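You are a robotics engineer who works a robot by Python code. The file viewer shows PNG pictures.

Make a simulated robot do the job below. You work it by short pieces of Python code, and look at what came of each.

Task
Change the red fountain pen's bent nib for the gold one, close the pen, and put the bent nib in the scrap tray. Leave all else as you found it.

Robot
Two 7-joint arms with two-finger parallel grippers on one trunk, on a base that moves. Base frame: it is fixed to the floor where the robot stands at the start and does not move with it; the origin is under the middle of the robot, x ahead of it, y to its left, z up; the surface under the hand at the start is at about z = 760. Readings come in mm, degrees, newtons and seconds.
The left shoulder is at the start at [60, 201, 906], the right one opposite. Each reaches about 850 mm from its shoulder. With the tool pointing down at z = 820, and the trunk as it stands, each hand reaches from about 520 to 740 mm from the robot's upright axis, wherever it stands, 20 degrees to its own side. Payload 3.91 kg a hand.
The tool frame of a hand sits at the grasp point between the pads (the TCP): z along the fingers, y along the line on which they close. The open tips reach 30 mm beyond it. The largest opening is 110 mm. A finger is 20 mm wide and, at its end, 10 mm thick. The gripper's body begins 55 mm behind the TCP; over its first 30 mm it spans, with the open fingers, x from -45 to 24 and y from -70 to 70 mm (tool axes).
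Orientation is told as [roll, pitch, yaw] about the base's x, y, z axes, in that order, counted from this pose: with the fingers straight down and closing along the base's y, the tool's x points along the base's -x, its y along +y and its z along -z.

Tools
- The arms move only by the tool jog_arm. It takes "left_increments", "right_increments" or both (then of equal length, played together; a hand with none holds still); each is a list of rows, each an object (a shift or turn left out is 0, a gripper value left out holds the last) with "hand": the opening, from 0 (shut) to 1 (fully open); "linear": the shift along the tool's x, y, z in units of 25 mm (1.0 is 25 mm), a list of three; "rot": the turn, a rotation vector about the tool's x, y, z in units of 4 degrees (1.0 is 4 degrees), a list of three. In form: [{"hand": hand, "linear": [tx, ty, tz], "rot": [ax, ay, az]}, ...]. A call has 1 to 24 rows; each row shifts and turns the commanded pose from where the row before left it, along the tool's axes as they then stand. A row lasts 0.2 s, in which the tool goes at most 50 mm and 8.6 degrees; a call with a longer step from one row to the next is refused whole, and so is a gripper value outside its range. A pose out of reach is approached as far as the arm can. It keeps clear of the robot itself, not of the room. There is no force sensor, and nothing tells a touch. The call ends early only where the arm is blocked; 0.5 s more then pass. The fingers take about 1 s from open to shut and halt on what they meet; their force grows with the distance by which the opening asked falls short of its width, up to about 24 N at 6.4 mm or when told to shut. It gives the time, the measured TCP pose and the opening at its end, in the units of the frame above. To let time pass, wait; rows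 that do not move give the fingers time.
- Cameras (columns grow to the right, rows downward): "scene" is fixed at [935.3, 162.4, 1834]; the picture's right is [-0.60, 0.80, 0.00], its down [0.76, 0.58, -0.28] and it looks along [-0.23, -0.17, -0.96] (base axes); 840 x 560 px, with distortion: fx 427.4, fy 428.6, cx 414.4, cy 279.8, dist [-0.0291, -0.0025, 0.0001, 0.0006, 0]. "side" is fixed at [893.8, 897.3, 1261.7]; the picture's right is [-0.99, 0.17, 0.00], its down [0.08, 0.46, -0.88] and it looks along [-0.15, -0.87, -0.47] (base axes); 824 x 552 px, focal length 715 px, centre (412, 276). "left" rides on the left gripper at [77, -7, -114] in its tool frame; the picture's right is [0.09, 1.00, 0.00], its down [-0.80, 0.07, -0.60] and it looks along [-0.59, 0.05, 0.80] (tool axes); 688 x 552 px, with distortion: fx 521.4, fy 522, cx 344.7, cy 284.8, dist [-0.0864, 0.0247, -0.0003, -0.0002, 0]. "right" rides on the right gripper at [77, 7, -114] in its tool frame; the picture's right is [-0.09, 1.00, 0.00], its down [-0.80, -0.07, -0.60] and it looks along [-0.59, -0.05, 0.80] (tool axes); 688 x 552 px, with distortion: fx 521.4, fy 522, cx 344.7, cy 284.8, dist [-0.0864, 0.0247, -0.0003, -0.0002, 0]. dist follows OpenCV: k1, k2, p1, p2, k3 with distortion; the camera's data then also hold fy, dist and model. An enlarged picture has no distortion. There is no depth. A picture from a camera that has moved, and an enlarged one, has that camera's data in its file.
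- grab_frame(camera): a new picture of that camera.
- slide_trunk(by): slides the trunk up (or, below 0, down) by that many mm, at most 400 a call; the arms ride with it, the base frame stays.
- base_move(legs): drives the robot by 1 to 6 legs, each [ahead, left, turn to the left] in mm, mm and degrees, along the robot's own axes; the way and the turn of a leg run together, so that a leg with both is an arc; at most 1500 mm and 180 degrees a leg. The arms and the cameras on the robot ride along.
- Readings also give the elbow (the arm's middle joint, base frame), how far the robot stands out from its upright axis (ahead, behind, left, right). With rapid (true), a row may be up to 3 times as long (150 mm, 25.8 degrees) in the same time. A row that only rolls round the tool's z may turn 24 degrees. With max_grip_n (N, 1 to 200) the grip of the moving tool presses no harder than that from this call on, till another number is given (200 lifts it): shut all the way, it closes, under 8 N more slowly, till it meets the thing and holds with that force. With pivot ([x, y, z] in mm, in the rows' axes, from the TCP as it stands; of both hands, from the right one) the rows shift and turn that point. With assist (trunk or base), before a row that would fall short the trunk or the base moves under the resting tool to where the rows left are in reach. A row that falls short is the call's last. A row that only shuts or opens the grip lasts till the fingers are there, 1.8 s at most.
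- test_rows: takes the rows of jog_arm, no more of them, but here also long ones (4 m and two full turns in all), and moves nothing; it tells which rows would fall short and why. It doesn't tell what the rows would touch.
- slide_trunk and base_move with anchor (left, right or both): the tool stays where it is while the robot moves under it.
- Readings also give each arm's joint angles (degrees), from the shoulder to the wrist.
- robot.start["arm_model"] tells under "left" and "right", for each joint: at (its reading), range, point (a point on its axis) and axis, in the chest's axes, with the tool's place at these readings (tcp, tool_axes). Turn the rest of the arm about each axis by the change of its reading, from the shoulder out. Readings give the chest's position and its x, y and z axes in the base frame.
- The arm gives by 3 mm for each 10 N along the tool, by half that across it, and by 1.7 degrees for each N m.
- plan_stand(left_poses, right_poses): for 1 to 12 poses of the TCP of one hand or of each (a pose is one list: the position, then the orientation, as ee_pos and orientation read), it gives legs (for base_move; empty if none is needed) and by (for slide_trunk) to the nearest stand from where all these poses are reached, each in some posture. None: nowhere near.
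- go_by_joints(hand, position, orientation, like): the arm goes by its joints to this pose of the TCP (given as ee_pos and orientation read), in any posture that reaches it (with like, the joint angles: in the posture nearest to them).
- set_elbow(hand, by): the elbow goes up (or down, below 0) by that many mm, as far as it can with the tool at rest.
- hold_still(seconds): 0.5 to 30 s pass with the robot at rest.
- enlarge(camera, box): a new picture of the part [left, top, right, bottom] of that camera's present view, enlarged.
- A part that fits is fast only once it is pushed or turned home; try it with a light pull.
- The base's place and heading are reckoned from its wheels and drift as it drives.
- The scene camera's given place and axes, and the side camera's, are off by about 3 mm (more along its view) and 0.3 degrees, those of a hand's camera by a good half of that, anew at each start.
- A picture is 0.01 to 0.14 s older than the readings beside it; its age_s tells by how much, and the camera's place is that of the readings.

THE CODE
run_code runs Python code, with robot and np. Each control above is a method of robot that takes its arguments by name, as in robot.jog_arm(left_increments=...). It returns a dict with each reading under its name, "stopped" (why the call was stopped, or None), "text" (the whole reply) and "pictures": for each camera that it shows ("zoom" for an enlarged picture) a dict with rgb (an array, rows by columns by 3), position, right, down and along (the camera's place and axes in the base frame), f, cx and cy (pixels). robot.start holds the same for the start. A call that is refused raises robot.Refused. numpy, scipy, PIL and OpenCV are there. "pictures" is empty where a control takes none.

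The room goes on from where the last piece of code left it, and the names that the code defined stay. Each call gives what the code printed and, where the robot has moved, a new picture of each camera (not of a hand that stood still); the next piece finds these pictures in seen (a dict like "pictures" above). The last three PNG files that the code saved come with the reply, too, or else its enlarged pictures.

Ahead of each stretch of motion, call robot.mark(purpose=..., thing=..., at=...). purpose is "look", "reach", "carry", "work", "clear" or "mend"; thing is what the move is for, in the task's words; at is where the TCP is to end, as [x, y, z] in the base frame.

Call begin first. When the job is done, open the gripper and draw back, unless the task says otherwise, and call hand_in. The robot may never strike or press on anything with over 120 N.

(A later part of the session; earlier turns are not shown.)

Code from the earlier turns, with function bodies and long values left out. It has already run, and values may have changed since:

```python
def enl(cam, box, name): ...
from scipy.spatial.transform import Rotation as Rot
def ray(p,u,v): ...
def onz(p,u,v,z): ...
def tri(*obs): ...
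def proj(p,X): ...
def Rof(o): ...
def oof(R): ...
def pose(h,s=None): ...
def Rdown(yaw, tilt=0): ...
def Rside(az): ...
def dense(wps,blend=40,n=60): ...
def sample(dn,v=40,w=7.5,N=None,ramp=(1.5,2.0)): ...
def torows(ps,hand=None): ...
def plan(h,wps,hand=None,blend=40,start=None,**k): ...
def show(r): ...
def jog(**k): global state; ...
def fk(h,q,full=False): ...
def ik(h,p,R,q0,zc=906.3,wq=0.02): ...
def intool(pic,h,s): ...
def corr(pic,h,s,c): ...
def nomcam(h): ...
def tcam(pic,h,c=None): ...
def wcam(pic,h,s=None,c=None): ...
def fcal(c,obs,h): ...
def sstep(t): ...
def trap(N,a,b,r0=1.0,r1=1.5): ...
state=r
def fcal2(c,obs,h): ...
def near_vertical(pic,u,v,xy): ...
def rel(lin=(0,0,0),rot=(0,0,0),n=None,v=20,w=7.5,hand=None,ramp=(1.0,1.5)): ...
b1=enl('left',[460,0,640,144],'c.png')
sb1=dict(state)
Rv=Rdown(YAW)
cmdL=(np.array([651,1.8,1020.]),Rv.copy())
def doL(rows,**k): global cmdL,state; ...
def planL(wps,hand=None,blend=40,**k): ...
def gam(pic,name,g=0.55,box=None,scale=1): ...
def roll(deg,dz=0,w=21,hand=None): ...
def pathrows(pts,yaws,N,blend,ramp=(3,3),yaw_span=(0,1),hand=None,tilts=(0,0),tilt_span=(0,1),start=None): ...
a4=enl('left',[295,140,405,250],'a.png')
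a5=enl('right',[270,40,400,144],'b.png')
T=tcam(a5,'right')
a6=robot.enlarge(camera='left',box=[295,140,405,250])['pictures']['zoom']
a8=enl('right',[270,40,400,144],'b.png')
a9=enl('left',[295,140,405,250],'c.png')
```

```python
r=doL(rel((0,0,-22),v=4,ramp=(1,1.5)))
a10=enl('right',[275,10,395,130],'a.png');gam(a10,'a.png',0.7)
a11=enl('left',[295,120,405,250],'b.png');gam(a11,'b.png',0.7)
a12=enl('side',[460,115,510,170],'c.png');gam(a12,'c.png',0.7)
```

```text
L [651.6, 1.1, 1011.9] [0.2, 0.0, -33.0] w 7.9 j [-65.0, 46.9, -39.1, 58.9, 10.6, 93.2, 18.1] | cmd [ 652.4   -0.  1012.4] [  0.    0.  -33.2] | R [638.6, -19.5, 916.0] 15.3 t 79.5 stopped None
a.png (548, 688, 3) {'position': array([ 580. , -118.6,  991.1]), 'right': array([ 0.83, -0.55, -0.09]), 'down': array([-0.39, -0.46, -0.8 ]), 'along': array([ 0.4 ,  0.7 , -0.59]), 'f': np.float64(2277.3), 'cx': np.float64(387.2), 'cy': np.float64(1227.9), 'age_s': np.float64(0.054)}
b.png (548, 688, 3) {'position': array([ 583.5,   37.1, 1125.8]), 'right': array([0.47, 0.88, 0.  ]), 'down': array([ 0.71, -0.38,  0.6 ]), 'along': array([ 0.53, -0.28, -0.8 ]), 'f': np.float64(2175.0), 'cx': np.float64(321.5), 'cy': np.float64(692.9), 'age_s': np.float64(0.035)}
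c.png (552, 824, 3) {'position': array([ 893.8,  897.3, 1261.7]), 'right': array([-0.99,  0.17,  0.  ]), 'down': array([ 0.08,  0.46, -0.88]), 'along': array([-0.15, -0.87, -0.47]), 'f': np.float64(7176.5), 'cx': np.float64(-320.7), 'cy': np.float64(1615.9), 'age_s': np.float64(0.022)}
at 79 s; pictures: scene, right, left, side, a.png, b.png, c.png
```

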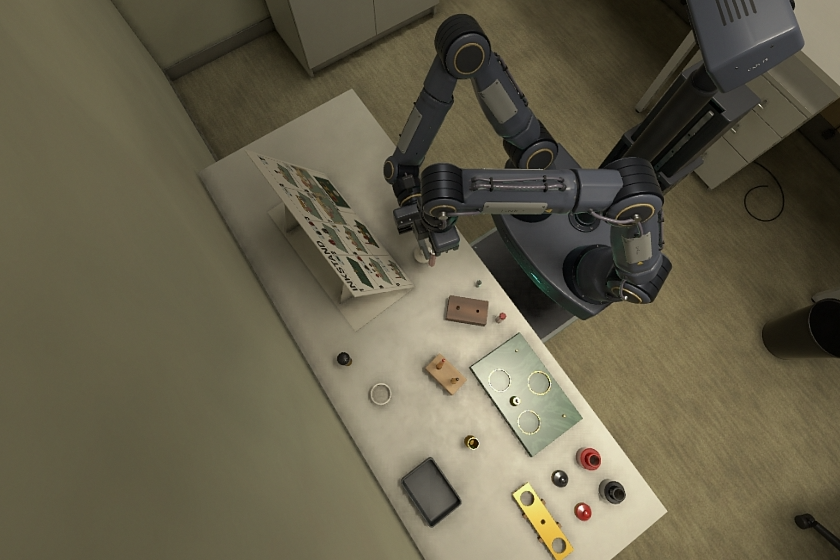

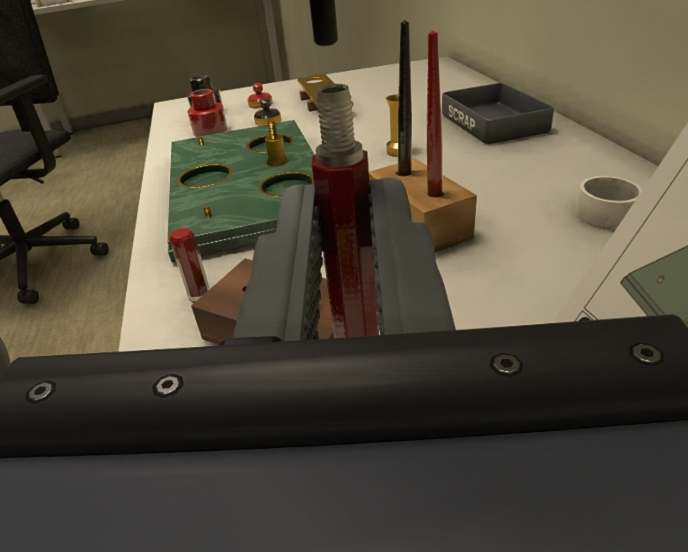

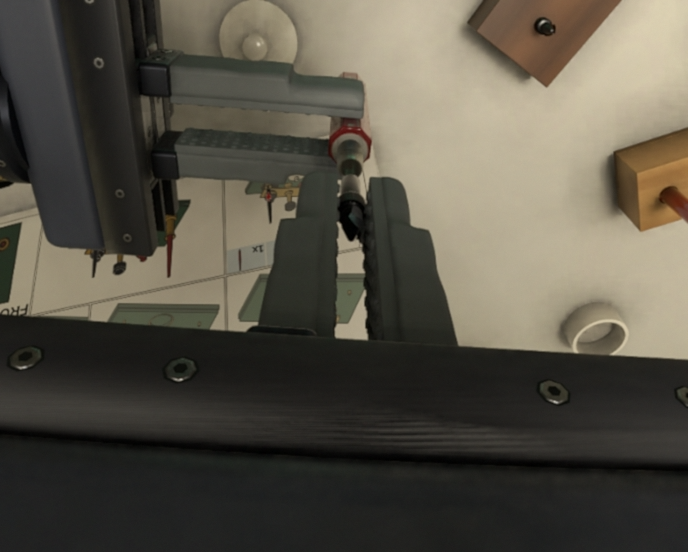

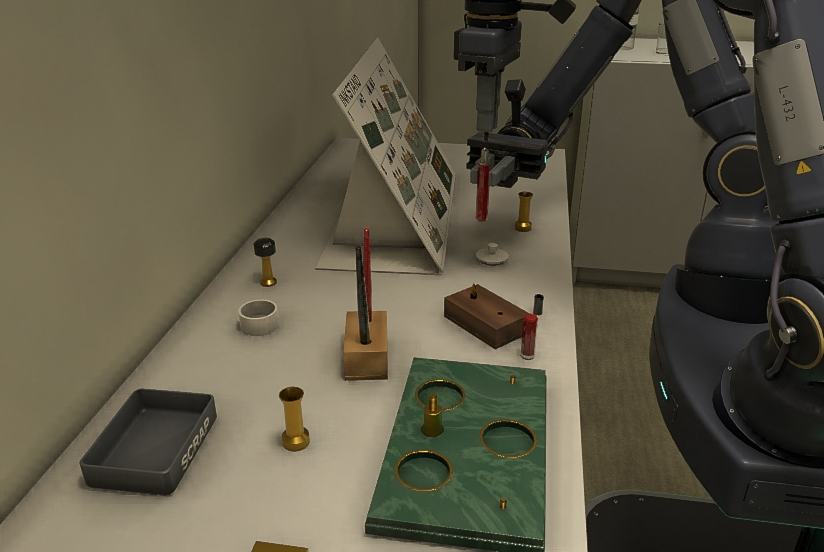

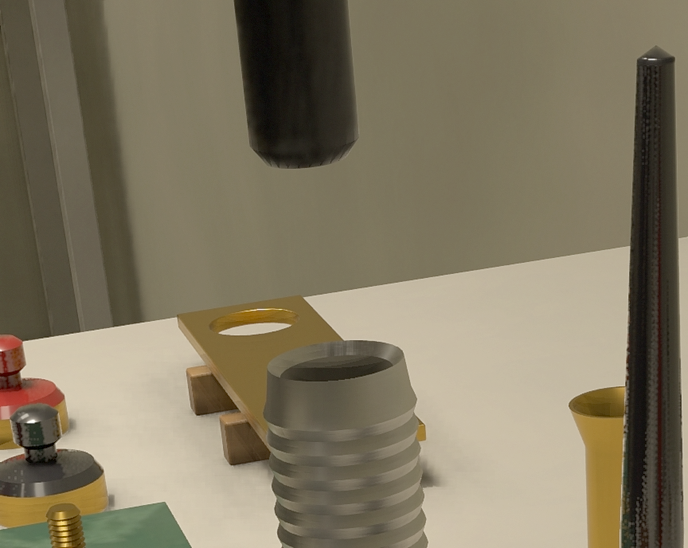

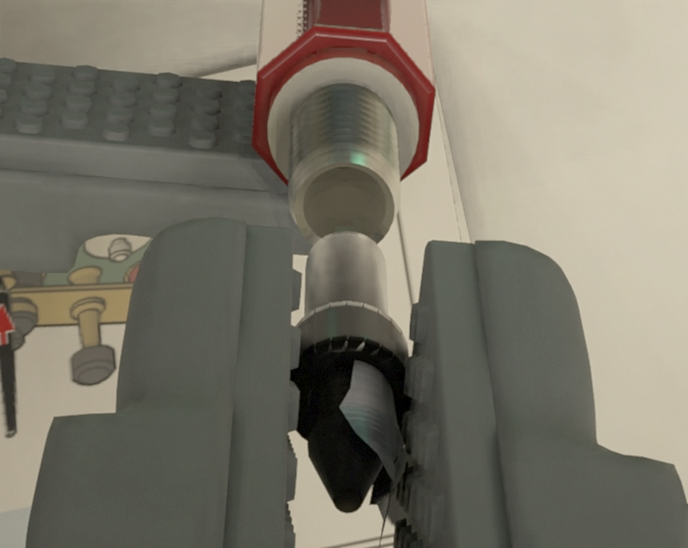

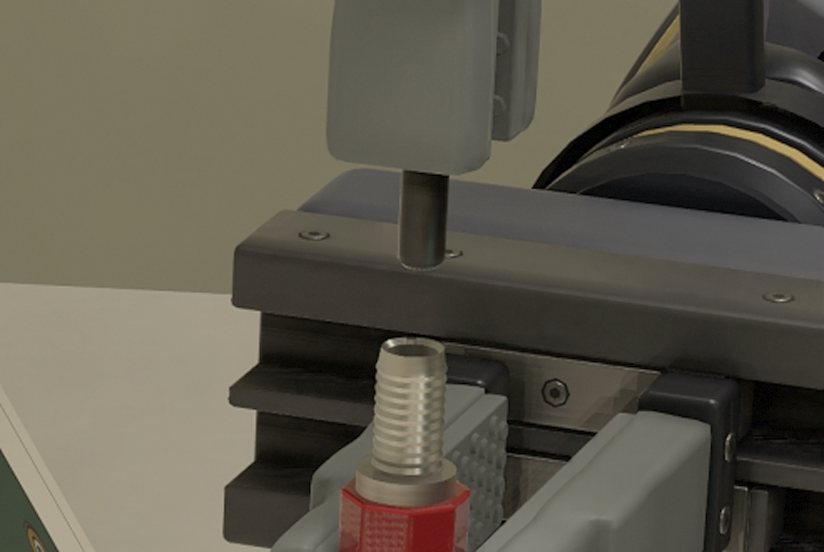

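```python
T=tcam(a10,'right')
for n,(u,v) in dict(stemL=(248,140),stemR=(358,133),tip=(303,163),mouthL=(268,368),mouthR=(405,352)).items(): print(n,onz(T,u,v,24.5))
T=tcam(a11,'left');print('mouth',onz(T,344,205,57.5),'stem end front',onz(T,346,232,46),'collar',onz(T,349,395,25))
Rw=wcam(seen['right'],'right')
cs=np.array([onz(Rw,u,v,790) for u,v in((485,120),(443,93),(553,108),(500,84))]);print(cs,cs.mean(0))
rows,out=pathrows([(656,10,1035),(900,270,1035),(1020,312,930),(1049,309,850),(1049,309,811.5)],(-33.2,-15),22,[15,110,50,15],ramp=(3,5),yaw_span=(0.05,0.6),tilts=(0,20),tilt_span=(0.1,0.6))
q=np.array(state['left_joint angles'])
B=np.array([277,230,0.]);Rb=Rot.from_euler('z',-18.4,degrees=True).as_matrix()
def segd(a,b,c,d):
    s=np.linspace(0,1,25)[:,None];return np.min(np.linalg.norm((a+(b-a)*s)[:,None]-(c+(d-c)*s)[None],axis=2))
obst={'dipR':(np.array([822,154,800.]),np.array([822,154,925.])),'dipB':(np.array([836,200,800.]),np.array([836,200,925.])),'fun2':(np.array([919,313,760.]),np.array([919,313,823.]))}
for p,R in out:
    q,e=ik('left',Rb.T@(p-B),Rb.T@R,q);pts=(fk('left',q,True)[2]+[0,0,905])@Rb.T+B
    parts={'nib':(p,p+R@[0,0,47]),'body':(p+R@[0,-70,-60],p+R@[0,70,-60]),'cam':(p+R@[77,0,-114],p+R@[20,0,-130]),'fore':(pts[3],pts[5])}
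    print(p.round(0),round(e,1),{k:int(min(segd(*v,*o) for o in obst.values())) for k,v in parts.items()})
print(robot.test_rows(left_increments=rows)['text'])
```

```text
stemL [52.44 -3.66 24.5 ]
stemR [52.26  2.62 24.5 ]
tip [50.96 -0.67 24.5 ]
mouthL [39.79 -4.01 24.5 ]
mouthR [40.01  4.3  24.5 ]
mouth [-0.2  -0.12 57.5 ] stem end front [ 2.63 -0.32 46.  ] collar [-0.27 -0.01 25.  ]
[[1008.83  277.05  790.  ]
 [1044.64  385.15  790.  ]
 [1093.    251.44  790.  ]
 [1122.69  360.15  790.  ]] [1067.29  318.45  790.  ]
max step 36.3 2.9
[ 652.   -0. 1012.] 0.0 {'nib': 232, 'body': 219, 'cam': 320, 'fore': 369}
[ 653.    2. 1018.] 0.0 {'nib': 231, 'body': 221, 'cam': 322, 'fore': 371}
[ 658.   12. 1032.] 0.0 {'nib': 224, 'body': 225, 'cam': 325, 'fore': 376}
[ 678.   34. 1035.] 0.0 {'nib': 197, 'body': 209, 'cam': 309, 'fore': 364}
[ 703.   60. 1035.] 0.0 {'nib': 163, 'body': 192, 'cam': 288, 'fore': 349}
[ 728.   87. 1035.] 0.0 {'nib': 130, 'body': 181, 'cam': 271, 'fore': 336}
[ 753.  113. 1035.] 0.0 {'nib': 100, 'body': 177, 'cam': 257, 'fore': 326}
[ 778.  140. 1035.] 0.0 {'nib': 75, 'body': 173, 'cam': 246, 'fore': 319}
[ 803.  166. 1035.] 0.0 {'nib': 65, 'body': 171, 'cam': 239, 'fore': 316}
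[ 828.  193. 1035.] 0.0 {'nib': 65, 'body': 169, 'cam': 229, 'fore': 313}
[ 853.  218. 1033.] 0.0 {'nib': 70, 'body': 166, 'cam': 220, 'fore': 308}
[ 880.  242. 1027.] 0.0 {'nib': 89, 'body': 160, 'cam': 210, 'fore': 303}
[ 908.  263. 1017.] 0.0 {'nib': 115, 'body': 152, 'cam': 200, 'fore': 296}
[ 935.  280. 1001.] 0.0 {'nib': 141, 'body': 147, 'cam': 191, 'fore': 287}
[963. 292. 980.] 0.0 {'nib': 130, 'body': 145, 'cam': 182, 'fore': 273}
[989. 301. 957.] 0.0 {'nib': 125, 'body': 150, 'cam': 177, 'fore': 259}
[1013.  308.  931.] 0.0 {'nib': 126, 'body': 158, 'cam': 175, 'fore': 241}
[1031.  311.  899.] 0.0 {'nib': 130, 'body': 159, 'cam': 159, 'fore': 221}
[1042.  310.  869.] 0.0 {'nib': 131, 'body': 142, 'cam': 129, 'fore': 202}
[1049.  309.  844.] 0.0 {'nib': 131, 'body': 131, 'cam': 107, 'fore': 188}
[1049.  309.  826.] 0.0 {'nib': 130, 'body': 121, 'cam': 90, 'fore': 179}
[1049.  309.  815.] 0.0 {'nib': 130, 'body': 116, 'cam': 80, 'fore': 174}
[1049.  309.  812.] 0.0 {'nib': 130, 'body': 115, 'cam': 76, 'fore': 172}
every row is in reach
at 79 s; pictures: scene, side
```

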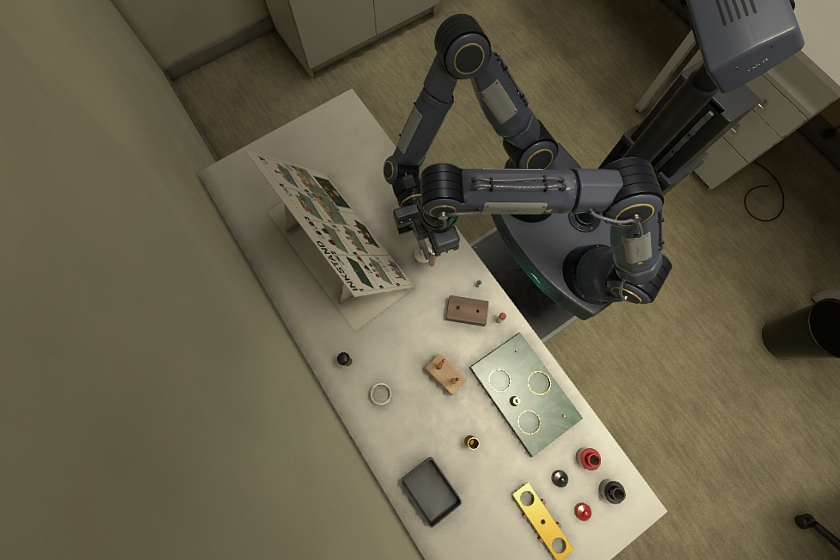

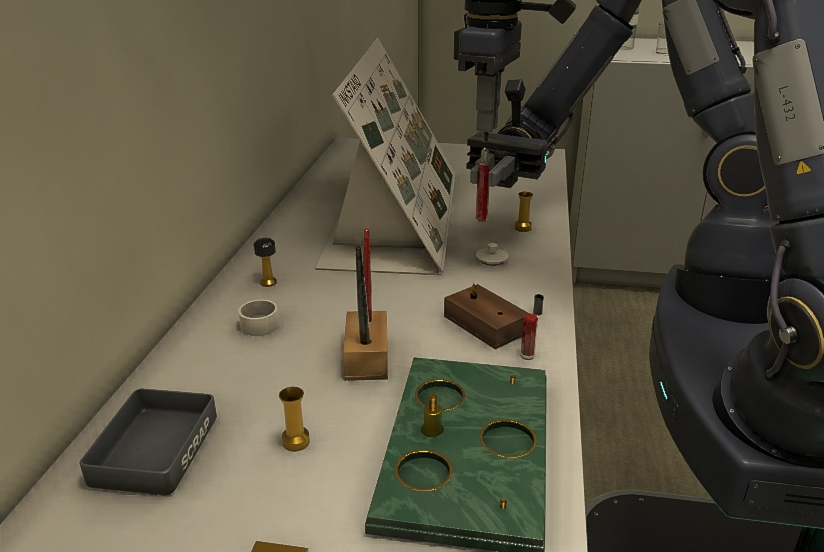

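```python
rows,out=pathrows([(656,10,1035),(900,270,1035),(1022,316,930),(1053,314,850),(1053,314,811.5)],(-33.2,-15),22,[15,110,50,15],ramp=(3,5),yaw_span=(0.05,0.6),tilts=(0,20),tilt_span=(0.1,0.6))
robot.mark(purpose="carry",thing="bent nib, into the scrap tray",at=[1053,314,811.5])
r=doL(rows)
t1=enl('side',[70,375,230,505],'a.png');gam(t1,'a.png',0.7)
```

```text
max step 36.5 2.9
L [1054.3, 314.1, 810.7] [-0.1, -20.1, -15.0] w 7.9 j [-6.4, 59.2, -39.3, 45.9, 19.7, 56.8, -16.2] | cmd [1053.   314.   811.5] [ -0. -20. -15.] | R [639.0, -19.2, 914.7] 15.3 t 84.9 stopped None
a.png (552, 824, 3) {'position': array([ 893.8,  897.3, 1261.7]), 'right': array([-0.99,  0.17,  0.  ]), 'down': array([ 0.08,  0.46, -0.88]), 'along': array([-0.15, -0.87, -0.47]), 'f': np.float64(3036.2), 'cx': np.float64(1524.5), 'cy': np.float64(-420.4), 'age_s': np.float64(0.028)}
at 85 s; pictures: scene, right, left, side, a.png
```

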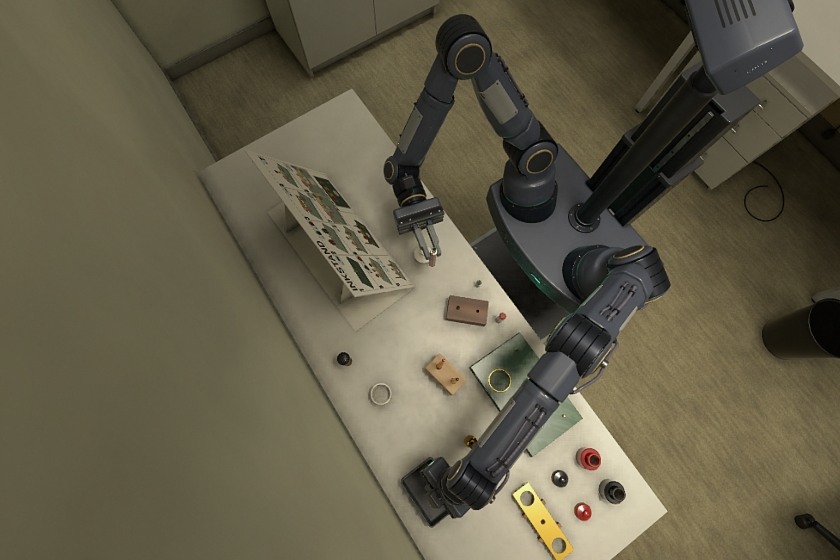

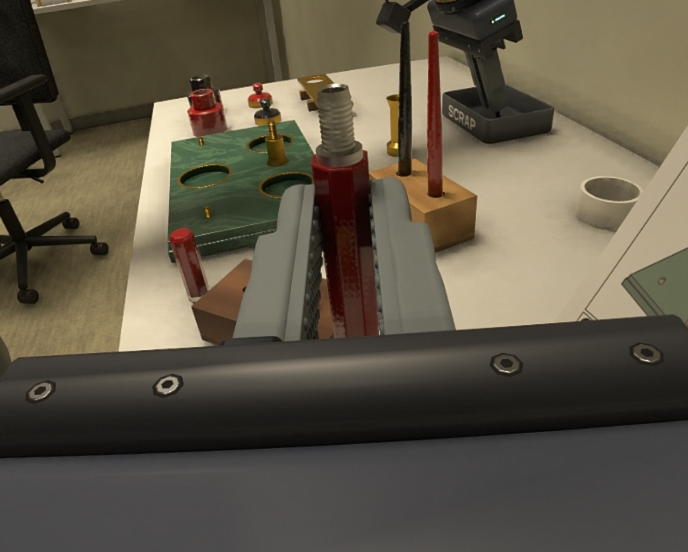

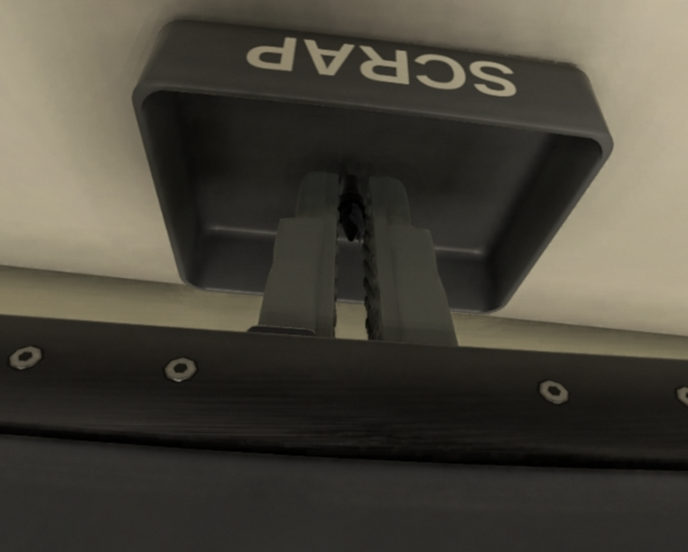

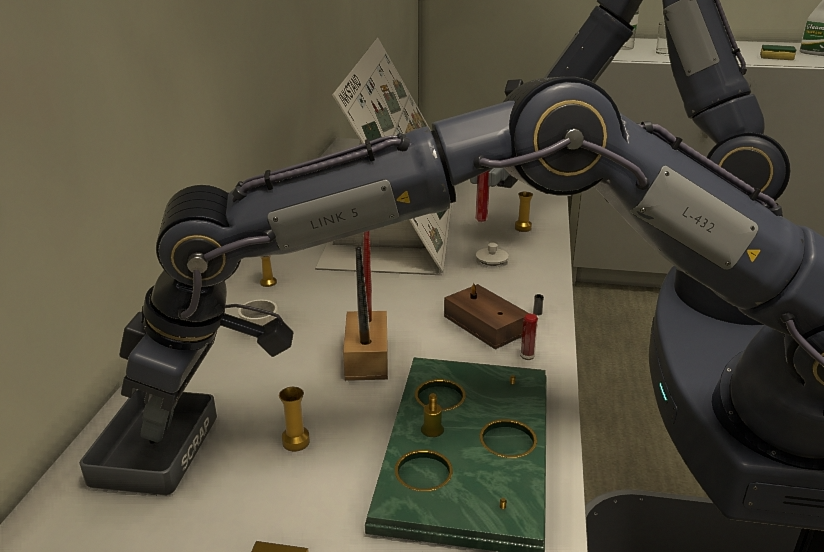

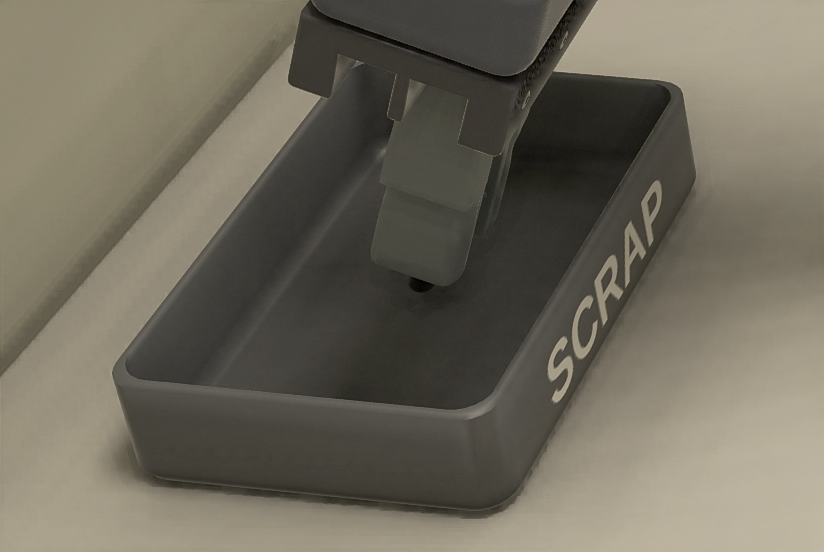

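```python
g=onz(wcam(b1,'left',sb1),344,124,795.3);print('gold collar',g)
robot.mark(purpose="clear",thing="bent nib",at=[1040,314,880])
r=doL([dict(hand=0.22),dict()])
t2=robot.enlarge(camera='left',box=[130,10,620,330])['pictures']['zoom'];gam(t2,'a.png',0.6)
GXY=np.array([685.0,112.0])
rows,out=pathrows([(1040,314,900),(930,285,1015),(735,160,1015),(686,113,930),(685,112,852)],(-15,-33.2),23,[40,70,60,40],ramp=(3,4),yaw_span=(0.3,0.8),tilts=(20,0),tilt_span=(0.25,0.75))
q=np.array(state['left_joint angles'])
obst['pen']=(np.array([652,2,853.]),np.array([652,2,956.]))
worst={}
for p,R in out:
    q,e=ik('left',Rb.T@(p-B),Rb.T@R,q);pts=(fk('left',q,True)[2]+[0,0,905])@Rb.T+B
    parts={'tip':(p,p+R@[0,0,30]),'body':(p+R@[0,-70,-60],p+R@[0,70,-60]),'cam':(p+R@[77,0,-114],p+R@[20,0,-130]),'fore':(pts[3],pts[5])}
    for k,v in parts.items():
        for n,o in obst.items(): worst[k,n]=min(worst.get((k,n),999),int(segd(*v,*o)))
print(worst)
t=robot.test_rows(left_increments=rows)['text'];print(t)
if 'every row' in t and min(worst.values())>45:
    robot.mark(purpose="reach",thing="gold nib",at=[685,112,820.5])
    r=doL(rows)
    t3=enl('scene',[385,445,485,535],'b.png');gam(t3,'b.png',0.6)
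    t4=enl('left',[295,120,405,230],'c.png');gam(t4,'c.png',0.7)
```

```text
gold collar [688.29 112.85 795.3 ]
L [1054.1, 314.1, 810.9] [-0.1, -20.0, -15.1] w 23.9 j [-6.4, 59.2, -39.3, 45.9, 19.7, 56.9, -16.2] | cmd [1053.   314.   811.5] [ -0. -20. -15.] | R [639.0, -19.2, 914.7] 15.3 t 85.9 stopped None
max step 33.3 2.8
{('tip', 'dipR'): 79, ('tip', 'dipB'): 64, ('tip', 'fun2'): 129, ('tip', 'pen'): 114, ('body', 'dipR'): 99, ('body', 'dipB'): 116, ('body', 'fun2'): 117, ('body', 'pen'): 51, ('cam', 'dipR'): 166, ('cam', 'dipB'): 174, ('cam', 'fun2'): 79, ('cam', 'pen'): 124, ('fore', 'dipR'): 194, ('fore', 'dipB'): 175, ('fore', 'fun2'): 191, ('fore', 'pen'): 152}
every row is in reach
L [684.0, 112.3, 852.2] [0.1, -0.2, -32.9] w 23.9 j [-59.4, 39.9, -39.6, 96.3, 6.8, 59.9, 6.7] | cmd [685. 112. 852.] [  0.    0.  -33.2] | R [638.7, -19.9, 913.7] 15.3 t 90.9 stopped None
b.png (564, 840, 3) {'position': array([ 935.3,  162.4, 1834. ]), 'right': array([-0.6,  0.8,  0. ]), 'down': array([ 0.76,  0.58, -0.28]), 'along': array([-0.23, -0.17, -0.96]), 'f': np.float64(2621.5), 'cx': np.float64(292.7), 'cy': np.float64(-1014.7), 'age_s': np.float64(0.033)}
c.png (548, 688, 3) {'position': array([615.6, 147.3, 966.3]), 'right': array([0.47, 0.88, 0.  ]), 'down': array([ 0.71, -0.38,  0.6 ]), 'along': array([ 0.53, -0.28, -0.8 ]), 'f': np.float64(2565.6), 'cx': np.float64(317.5), 'cy': np.float64(817.4), 'age_s': np.float64(0.028)}
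at 91 s; pictures: scene, right, left, side, a.png, b.png, c.png
```

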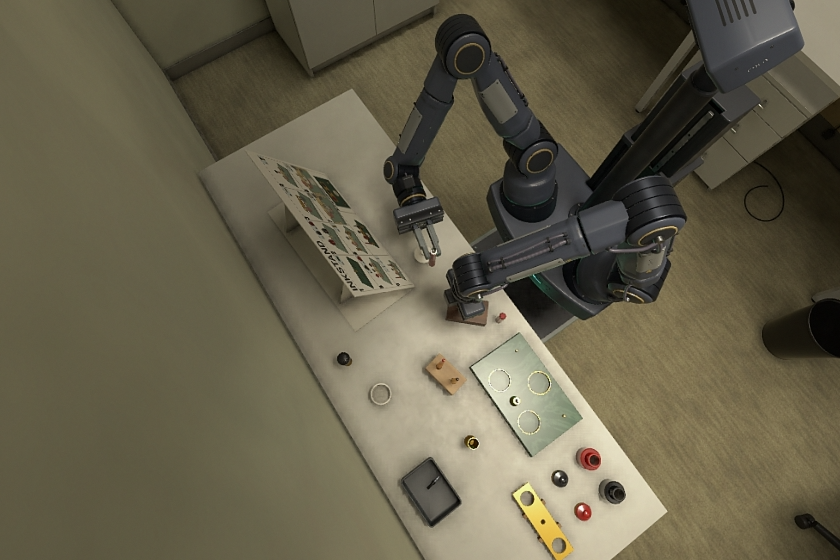

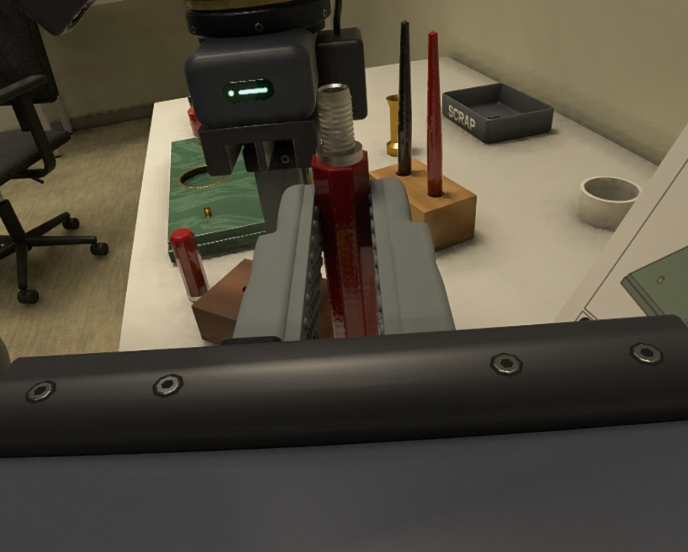

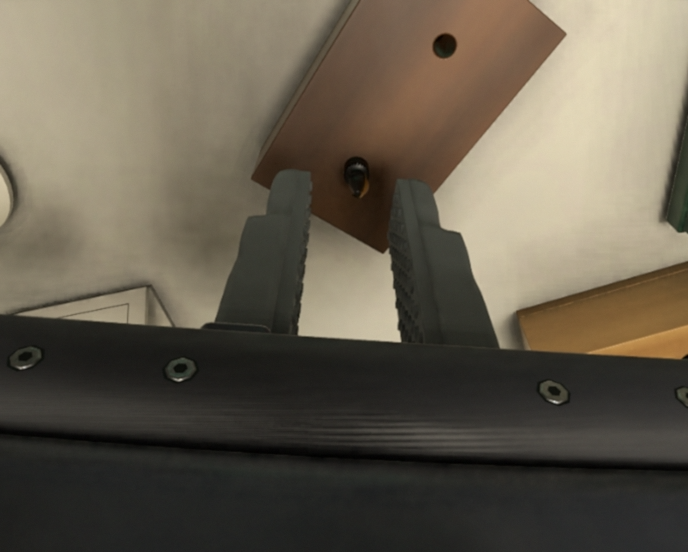

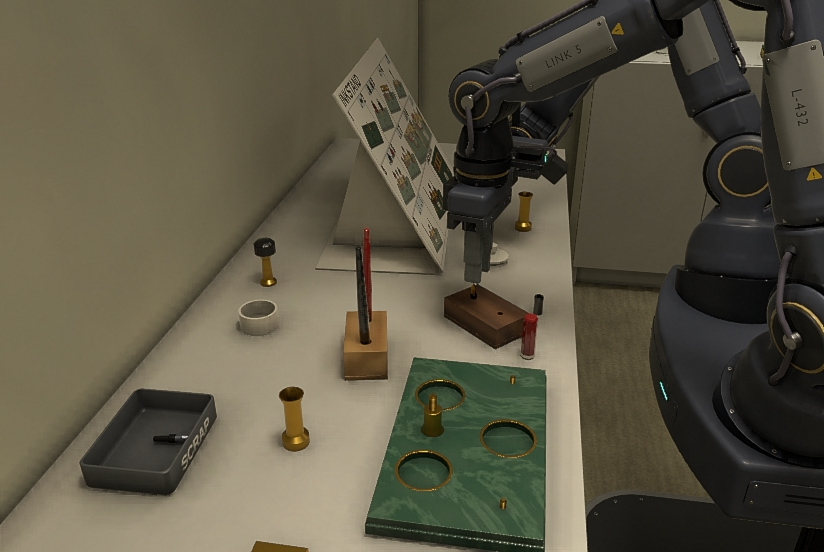

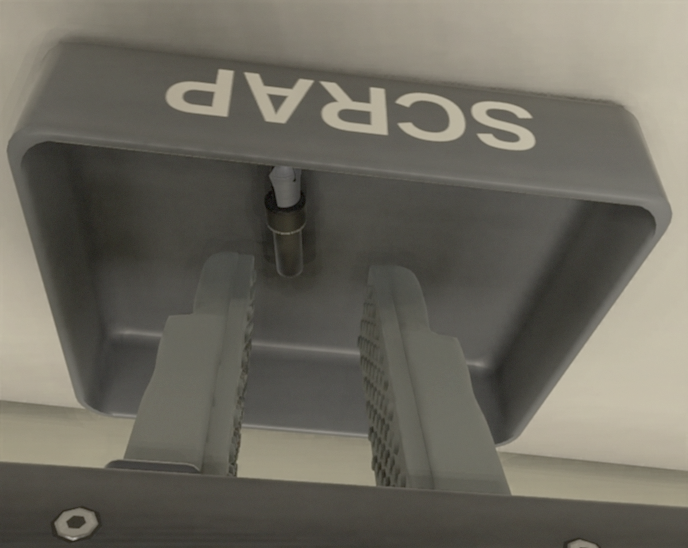

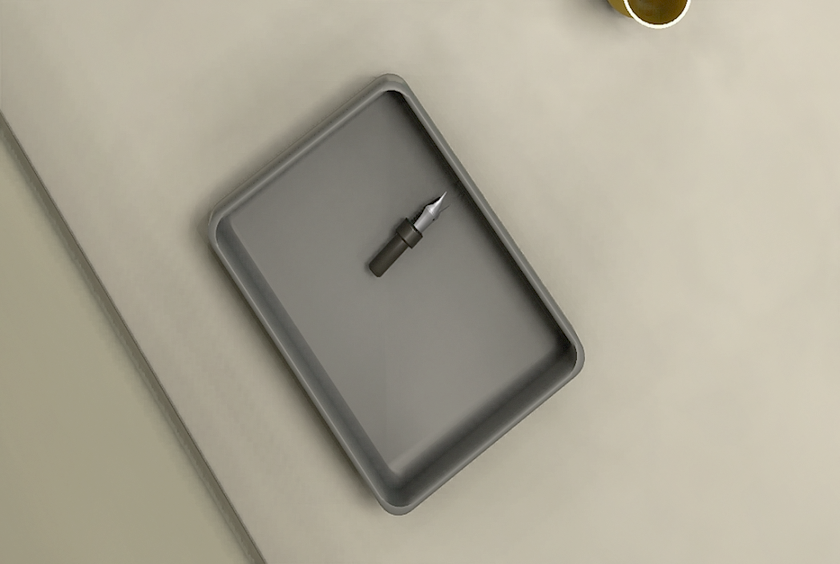

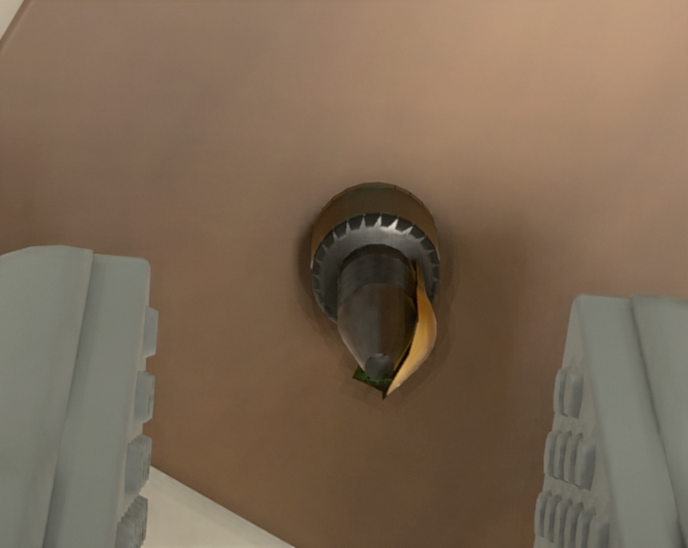

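```python
T=tcam(seen['left'],'left')
for z in (60.5,62.5,64.5):
    A=onz(T,251,178,z);Bc=onz(T,383,253,z);C=onz(T,566,34,z);print(z,np.linalg.norm(A-Bc).round(1),np.linalg.norm(Bc-C).round(1))
T=tcam(t4,'left');a=onz(T,376,273,56.7);print(a,onz(T,311,268,56.7),onz(T,440,278,56.7),'feed top',onz(T,378,366,42),'base front',onz(T,375,182,62.5))
p,R=cmdL
rows=planL([(p+R@[a[0],a[1],7],R),(p+R@[a[0],a[1],31.2],R)],blend=5,v=10)
r=doL(rows)
g5=enl('left',[295,140,405,250],'a.png');gam(g5,'a.png',0.7)
g6=enl('side',[445,270,505,315],'b.png');gam(g6,'b.png',0.7)
```

```text
60.5 58.5 97.8
62.5 59.2 98.9
64.5 59.9 100.0
[-2.    2.31 56.7 ] [-2.02 -2.31 56.7 ] [-1.99  6.87 56.7 ] feed top [-1.92  2.17 42.  ] base front [ 2.35  1.9  62.5 ]
L [688.5, 113.3, 820.4] [0.1, -0.2, -32.9] w 23.9 j [-57.7, 42.9, -38.9, 98.2, 8.7, 55.1, 5.0] | cmd [687.9 112.8 820.8] [  0.    0.  -33.2] | R [638.8, -19.9, 913.7] 15.3 t 92.2 stopped None
a.png (548, 688, 3) {'position': array([618.4, 147.8, 935.1]), 'right': array([0.47, 0.88, 0.  ]), 'down': array([ 0.71, -0.38,  0.6 ]), 'along': array([ 0.53, -0.28, -0.8 ]), 'f': np.float64(2575.8), 'cx': np.float64(317.4), 'cy': np.float64(719.7), 'age_s': np.float64(0.026)}
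b.png (552, 824, 3) {'position': array([ 893.8,  897.3, 1261.7]), 'right': array([-0.99,  0.17,  0.  ]), 'down': array([ 0.08,  0.46, -0.88]), 'along': array([-0.15, -0.87, -0.47]), 'f': np.float64(8771.3), 'cx': np.float64(-360.8), 'cy': np.float64(73.6), 'age_s': np.float64(0.047)}
at 92 s; pictures: scene, left, side, a.png, b.png
```

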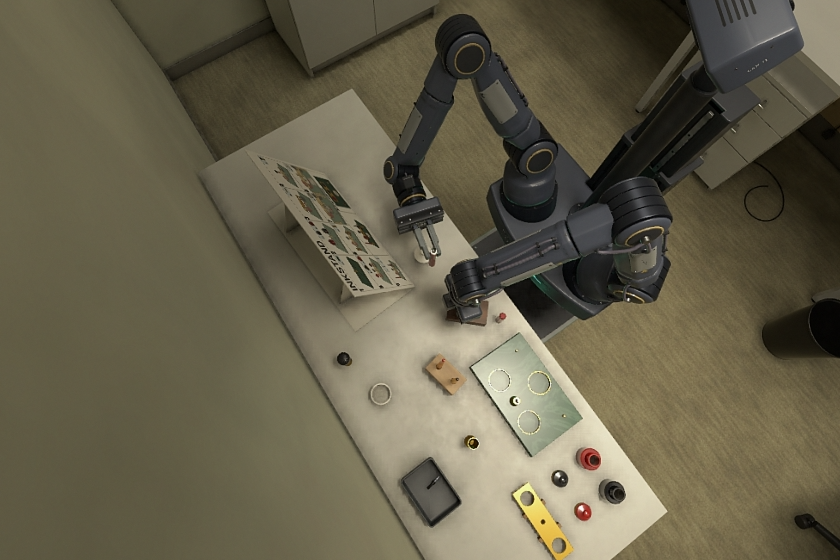

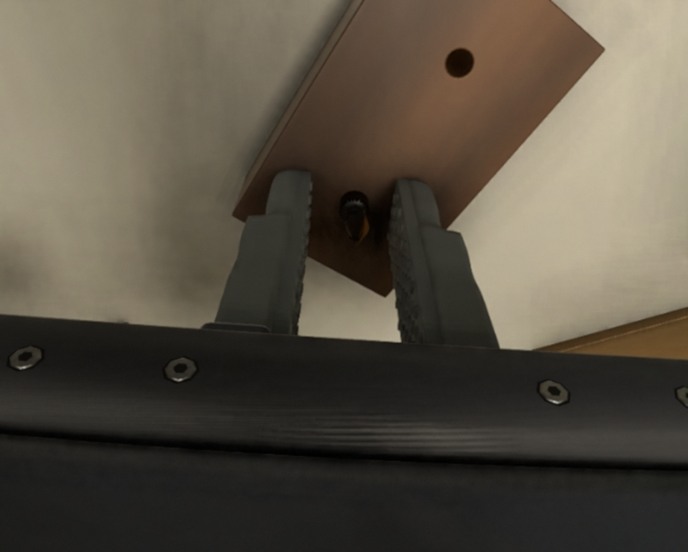

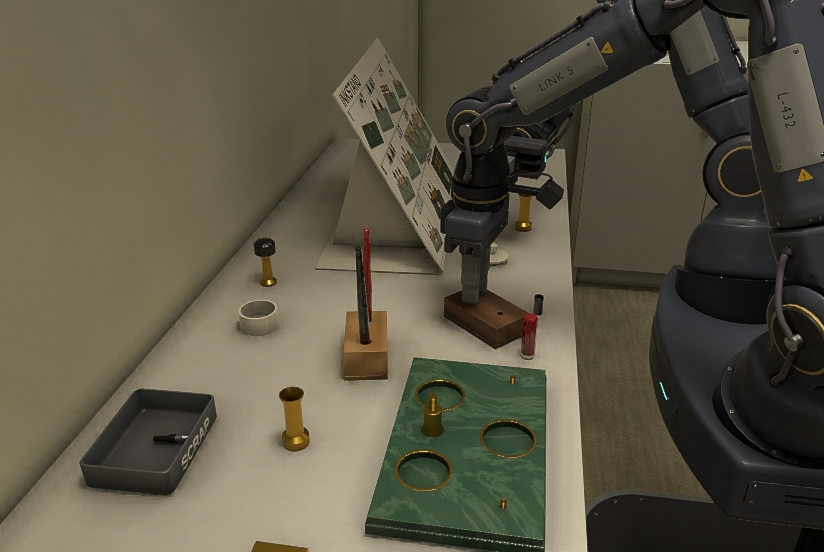

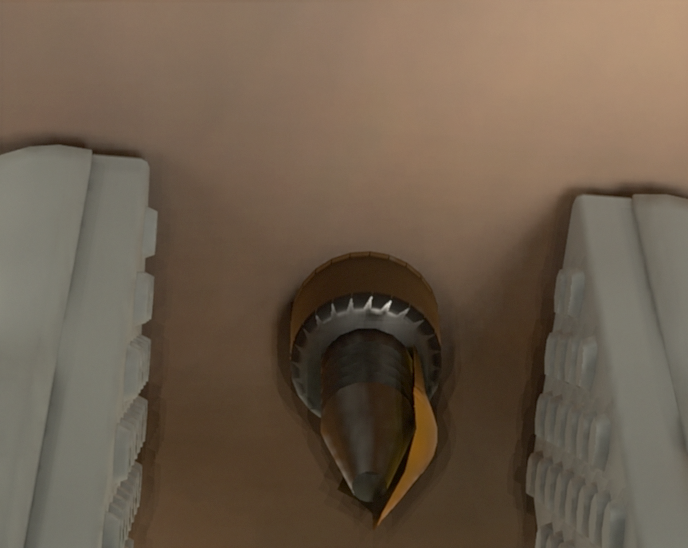

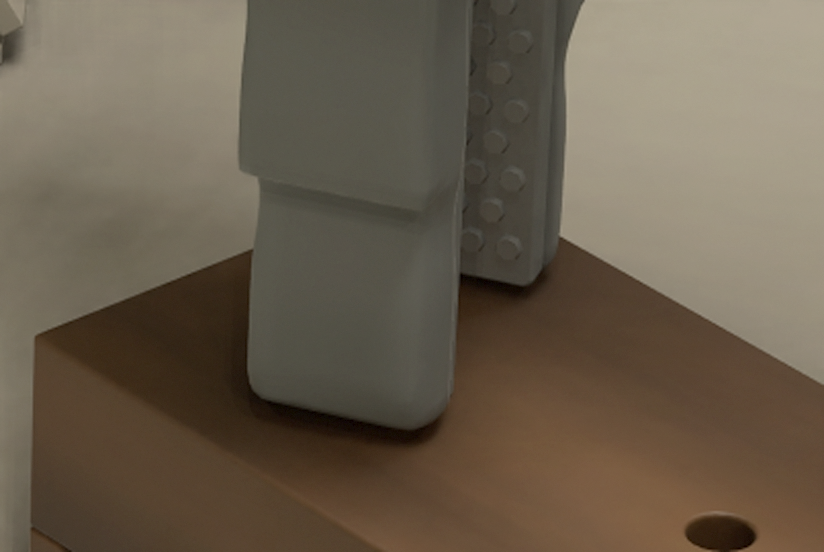

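```python
print(onz(tcam(g5,'left'),366,362,25.3))
r=doL([dict(linear=[0,0.8/25,0]),dict(hand=0.0)])
g7=enl('left',[295,140,405,250],'a.png');gam(g7,'a.png',0.7)
robot.mark(purpose="carry",thing="gold nib, into the pen",at=[652.4,0,984.4])
r=doL(rel((0,0,-27),v=7,ramp=(2,1.5)))
g8=enl('left',[295,140,405,250],'b.png');gam(g8,'b.png',0.7)
g9=enl('side',[445,262,505,312],'c.png');gam(g9,'c.png',0.7)
```

```text
[-0.02  0.94 25.3 ]
L [688.2, 114.0, 820.4] [0.1, -0.1, -33.5] w 7.9 j [-57.3, 42.8, -38.8, 98.3, 8.5, 54.9, 4.4] | cmd [688.4 113.5 820.8] [  0.    0.  -33.2] | R [638.7, -20.0, 913.7] 15.3 t 94.0 stopped None
a.png (548, 688, 3) {'position': array([618.8, 150.1, 933.9]), 'right': array([0.48, 0.88, 0.  ]), 'down': array([ 0.71, -0.38,  0.6 ]), 'along': array([ 0.53, -0.28, -0.8 ]), 'f': np.float64(2575.8), 'cx': np.float64(317.4), 'cy': np.float64(719.7), 'age_s': np.float64(0.022)}
L [687.3, 116.3, 847.0] [0.1, -0.1, -33.5] w 7.9 j [-58.8, 40.2, -39.7, 96.5, 7.0, 59.3, 5.5] | cmd [688.4 113.5 847.8] [  0.    0.  -33.2] | R [638.7, -19.9, 913.7] 15.3 t 95.5 stopped None
b.png (548, 688, 3) {'position': array([619.3, 150.6, 962. ]), 'right': array([0.48, 0.88, 0.  ]), 'down': array([ 0.7 , -0.39,  0.6 ]), 'along': array([ 0.53, -0.28, -0.8 ]), 'f': np.float64(2575.8), 'cx': np.float64(317.4), 'cy': np.float64(719.7), 'age_s': np.float64(0.053)}
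c.png (552, 824, 3) {'position': array([ 893.8,  897.3, 1261.7]), 'right': array([-0.99,  0.17,  0.  ]), 'down': array([ 0.08,  0.46, -0.88]), 'along': array([-0.15, -0.87, -0.47]), 'f': np.float64(7894.1), 'cx': np.float64(-283.5), 'cy': np.float64(154.6), 'age_s': np.float64(0.04)}
at 96 s; pictures: scene, left, side, a.png, b.png, c.png
```

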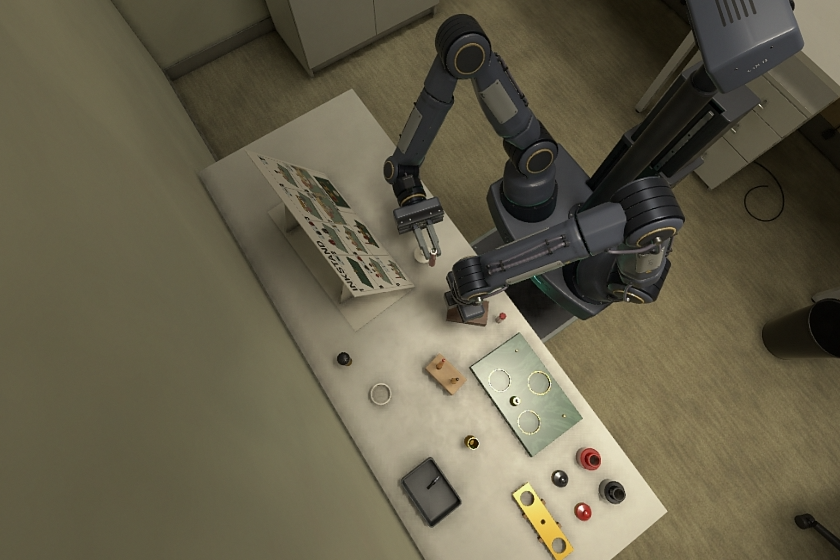

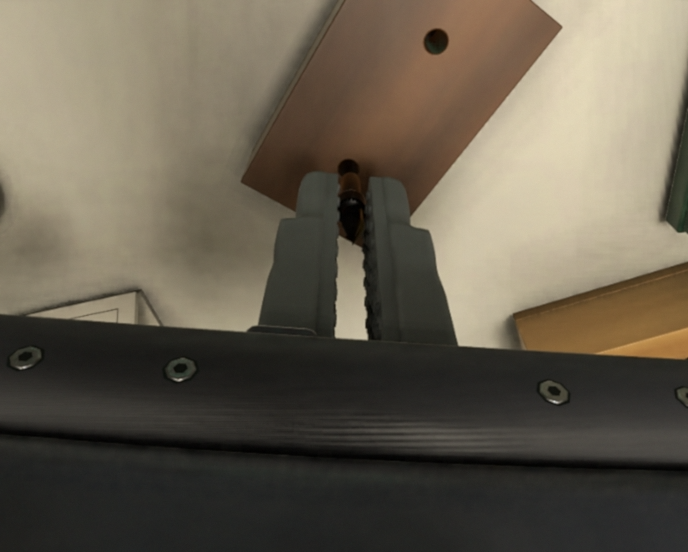

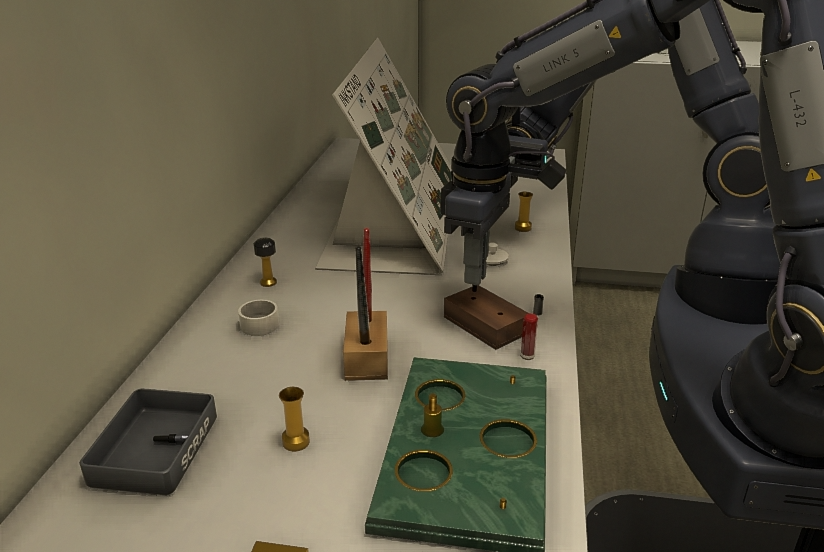

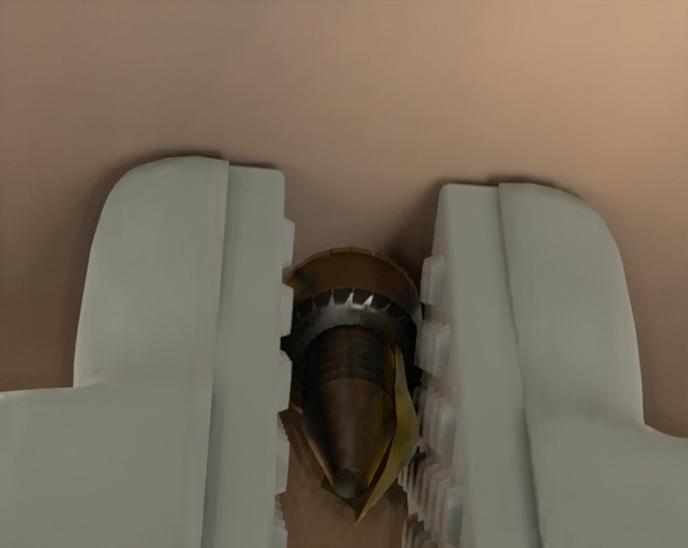

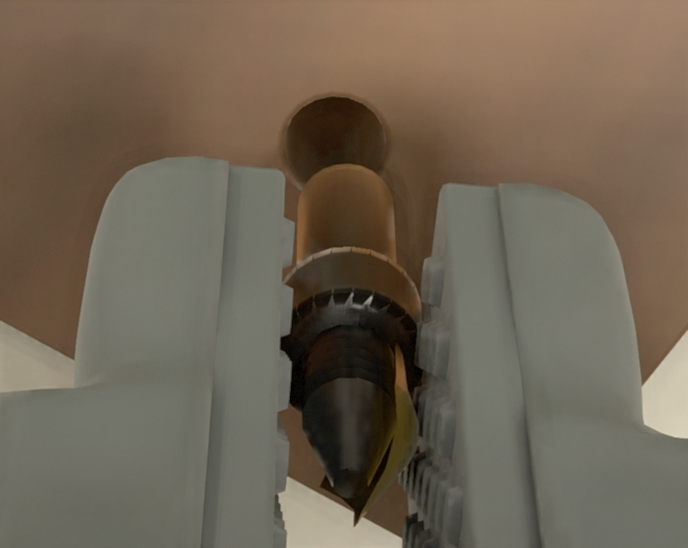

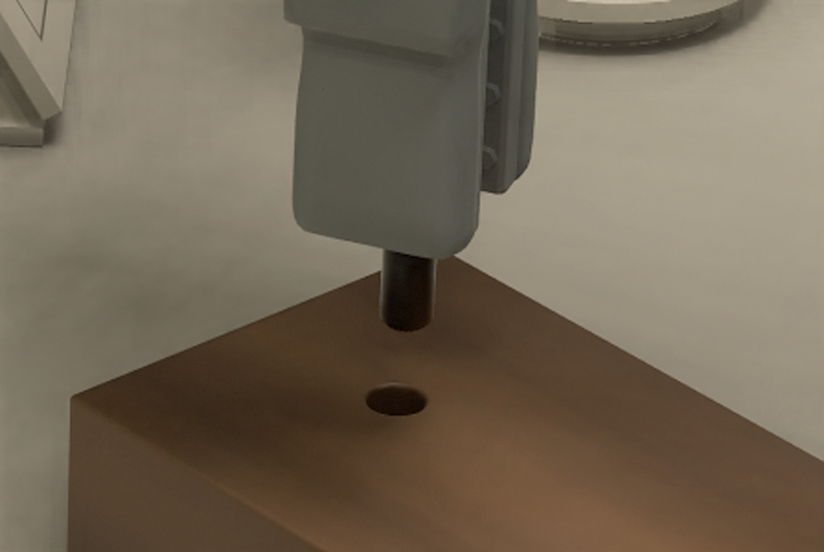

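```python
rows=planL([((688,113,950),Rv),((668,50,1028),Rv),((652.4,0,1025),Rv),((652.4,0,1007.5),Rv)],blend=[45,25,12],v=28,ramp=(3,3.5))
print(len(rows))
r=doL(rows)
i1=enl('right',[290,35,380,107],'a.png');gam(i1,'a.png',0.7)
i2=enl('left',[305,135,395,207],'b.png');gam(i2,'b.png',0.7)
i3=enl('side',[465,120,505,165],'c.png');gam(i3,'c.png',0.7)
```

```text
13
L [652.8, 2.1, 1007.2] [0.1, 0.0, -33.5] w 7.9 j [-64.6, 46.7, -38.2, 59.5, 10.0, 92.4, 17.9] | cmd [ 652.4   -0.  1007.5] [  0.    0.  -33.2] | R [638.7, -19.9, 913.7] 15.3 t 98.4 stopped None
a.png (548, 688, 3) {'position': array([ 581.4, -118.5,  991.4]), 'right': array([ 0.83, -0.55, -0.09]), 'down': array([-0.39, -0.46, -0.8 ]), 'along': array([ 0.4 ,  0.7 , -0.59]), 'f': np.float64(3801.8), 'cx': np.float64(415.8), 'cy': np.float64(1855.4), 'age_s': np.float64(0.033)}
b.png (548, 688, 3) {'position': array([ 583.1,   37.8, 1120.3]), 'right': array([0.48, 0.88, 0.  ]), 'down': array([ 0.7 , -0.38,  0.6 ]), 'along': array([ 0.53, -0.28, -0.8 ]), 'f': np.float64(3916.6), 'cx': np.float64(303.5), 'cy': np.float64(1132.6), 'age_s': np.float64(0.047)}
c.png (552, 824, 3) {'position': array([ 893.8,  897.3, 1261.7]), 'right': array([-0.99,  0.17,  0.  ]), 'down': array([ 0.08,  0.46, -0.88]), 'along': array([-0.15, -0.87, -0.47]), 'f': np.float64(8771.3), 'cx': np.float64(-483.5), 'cy': np.float64(1913.6), 'age_s': np.float64(0.034)}
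at 98 s; pictures: scene, left, side, a.png, b.png, c.png
```

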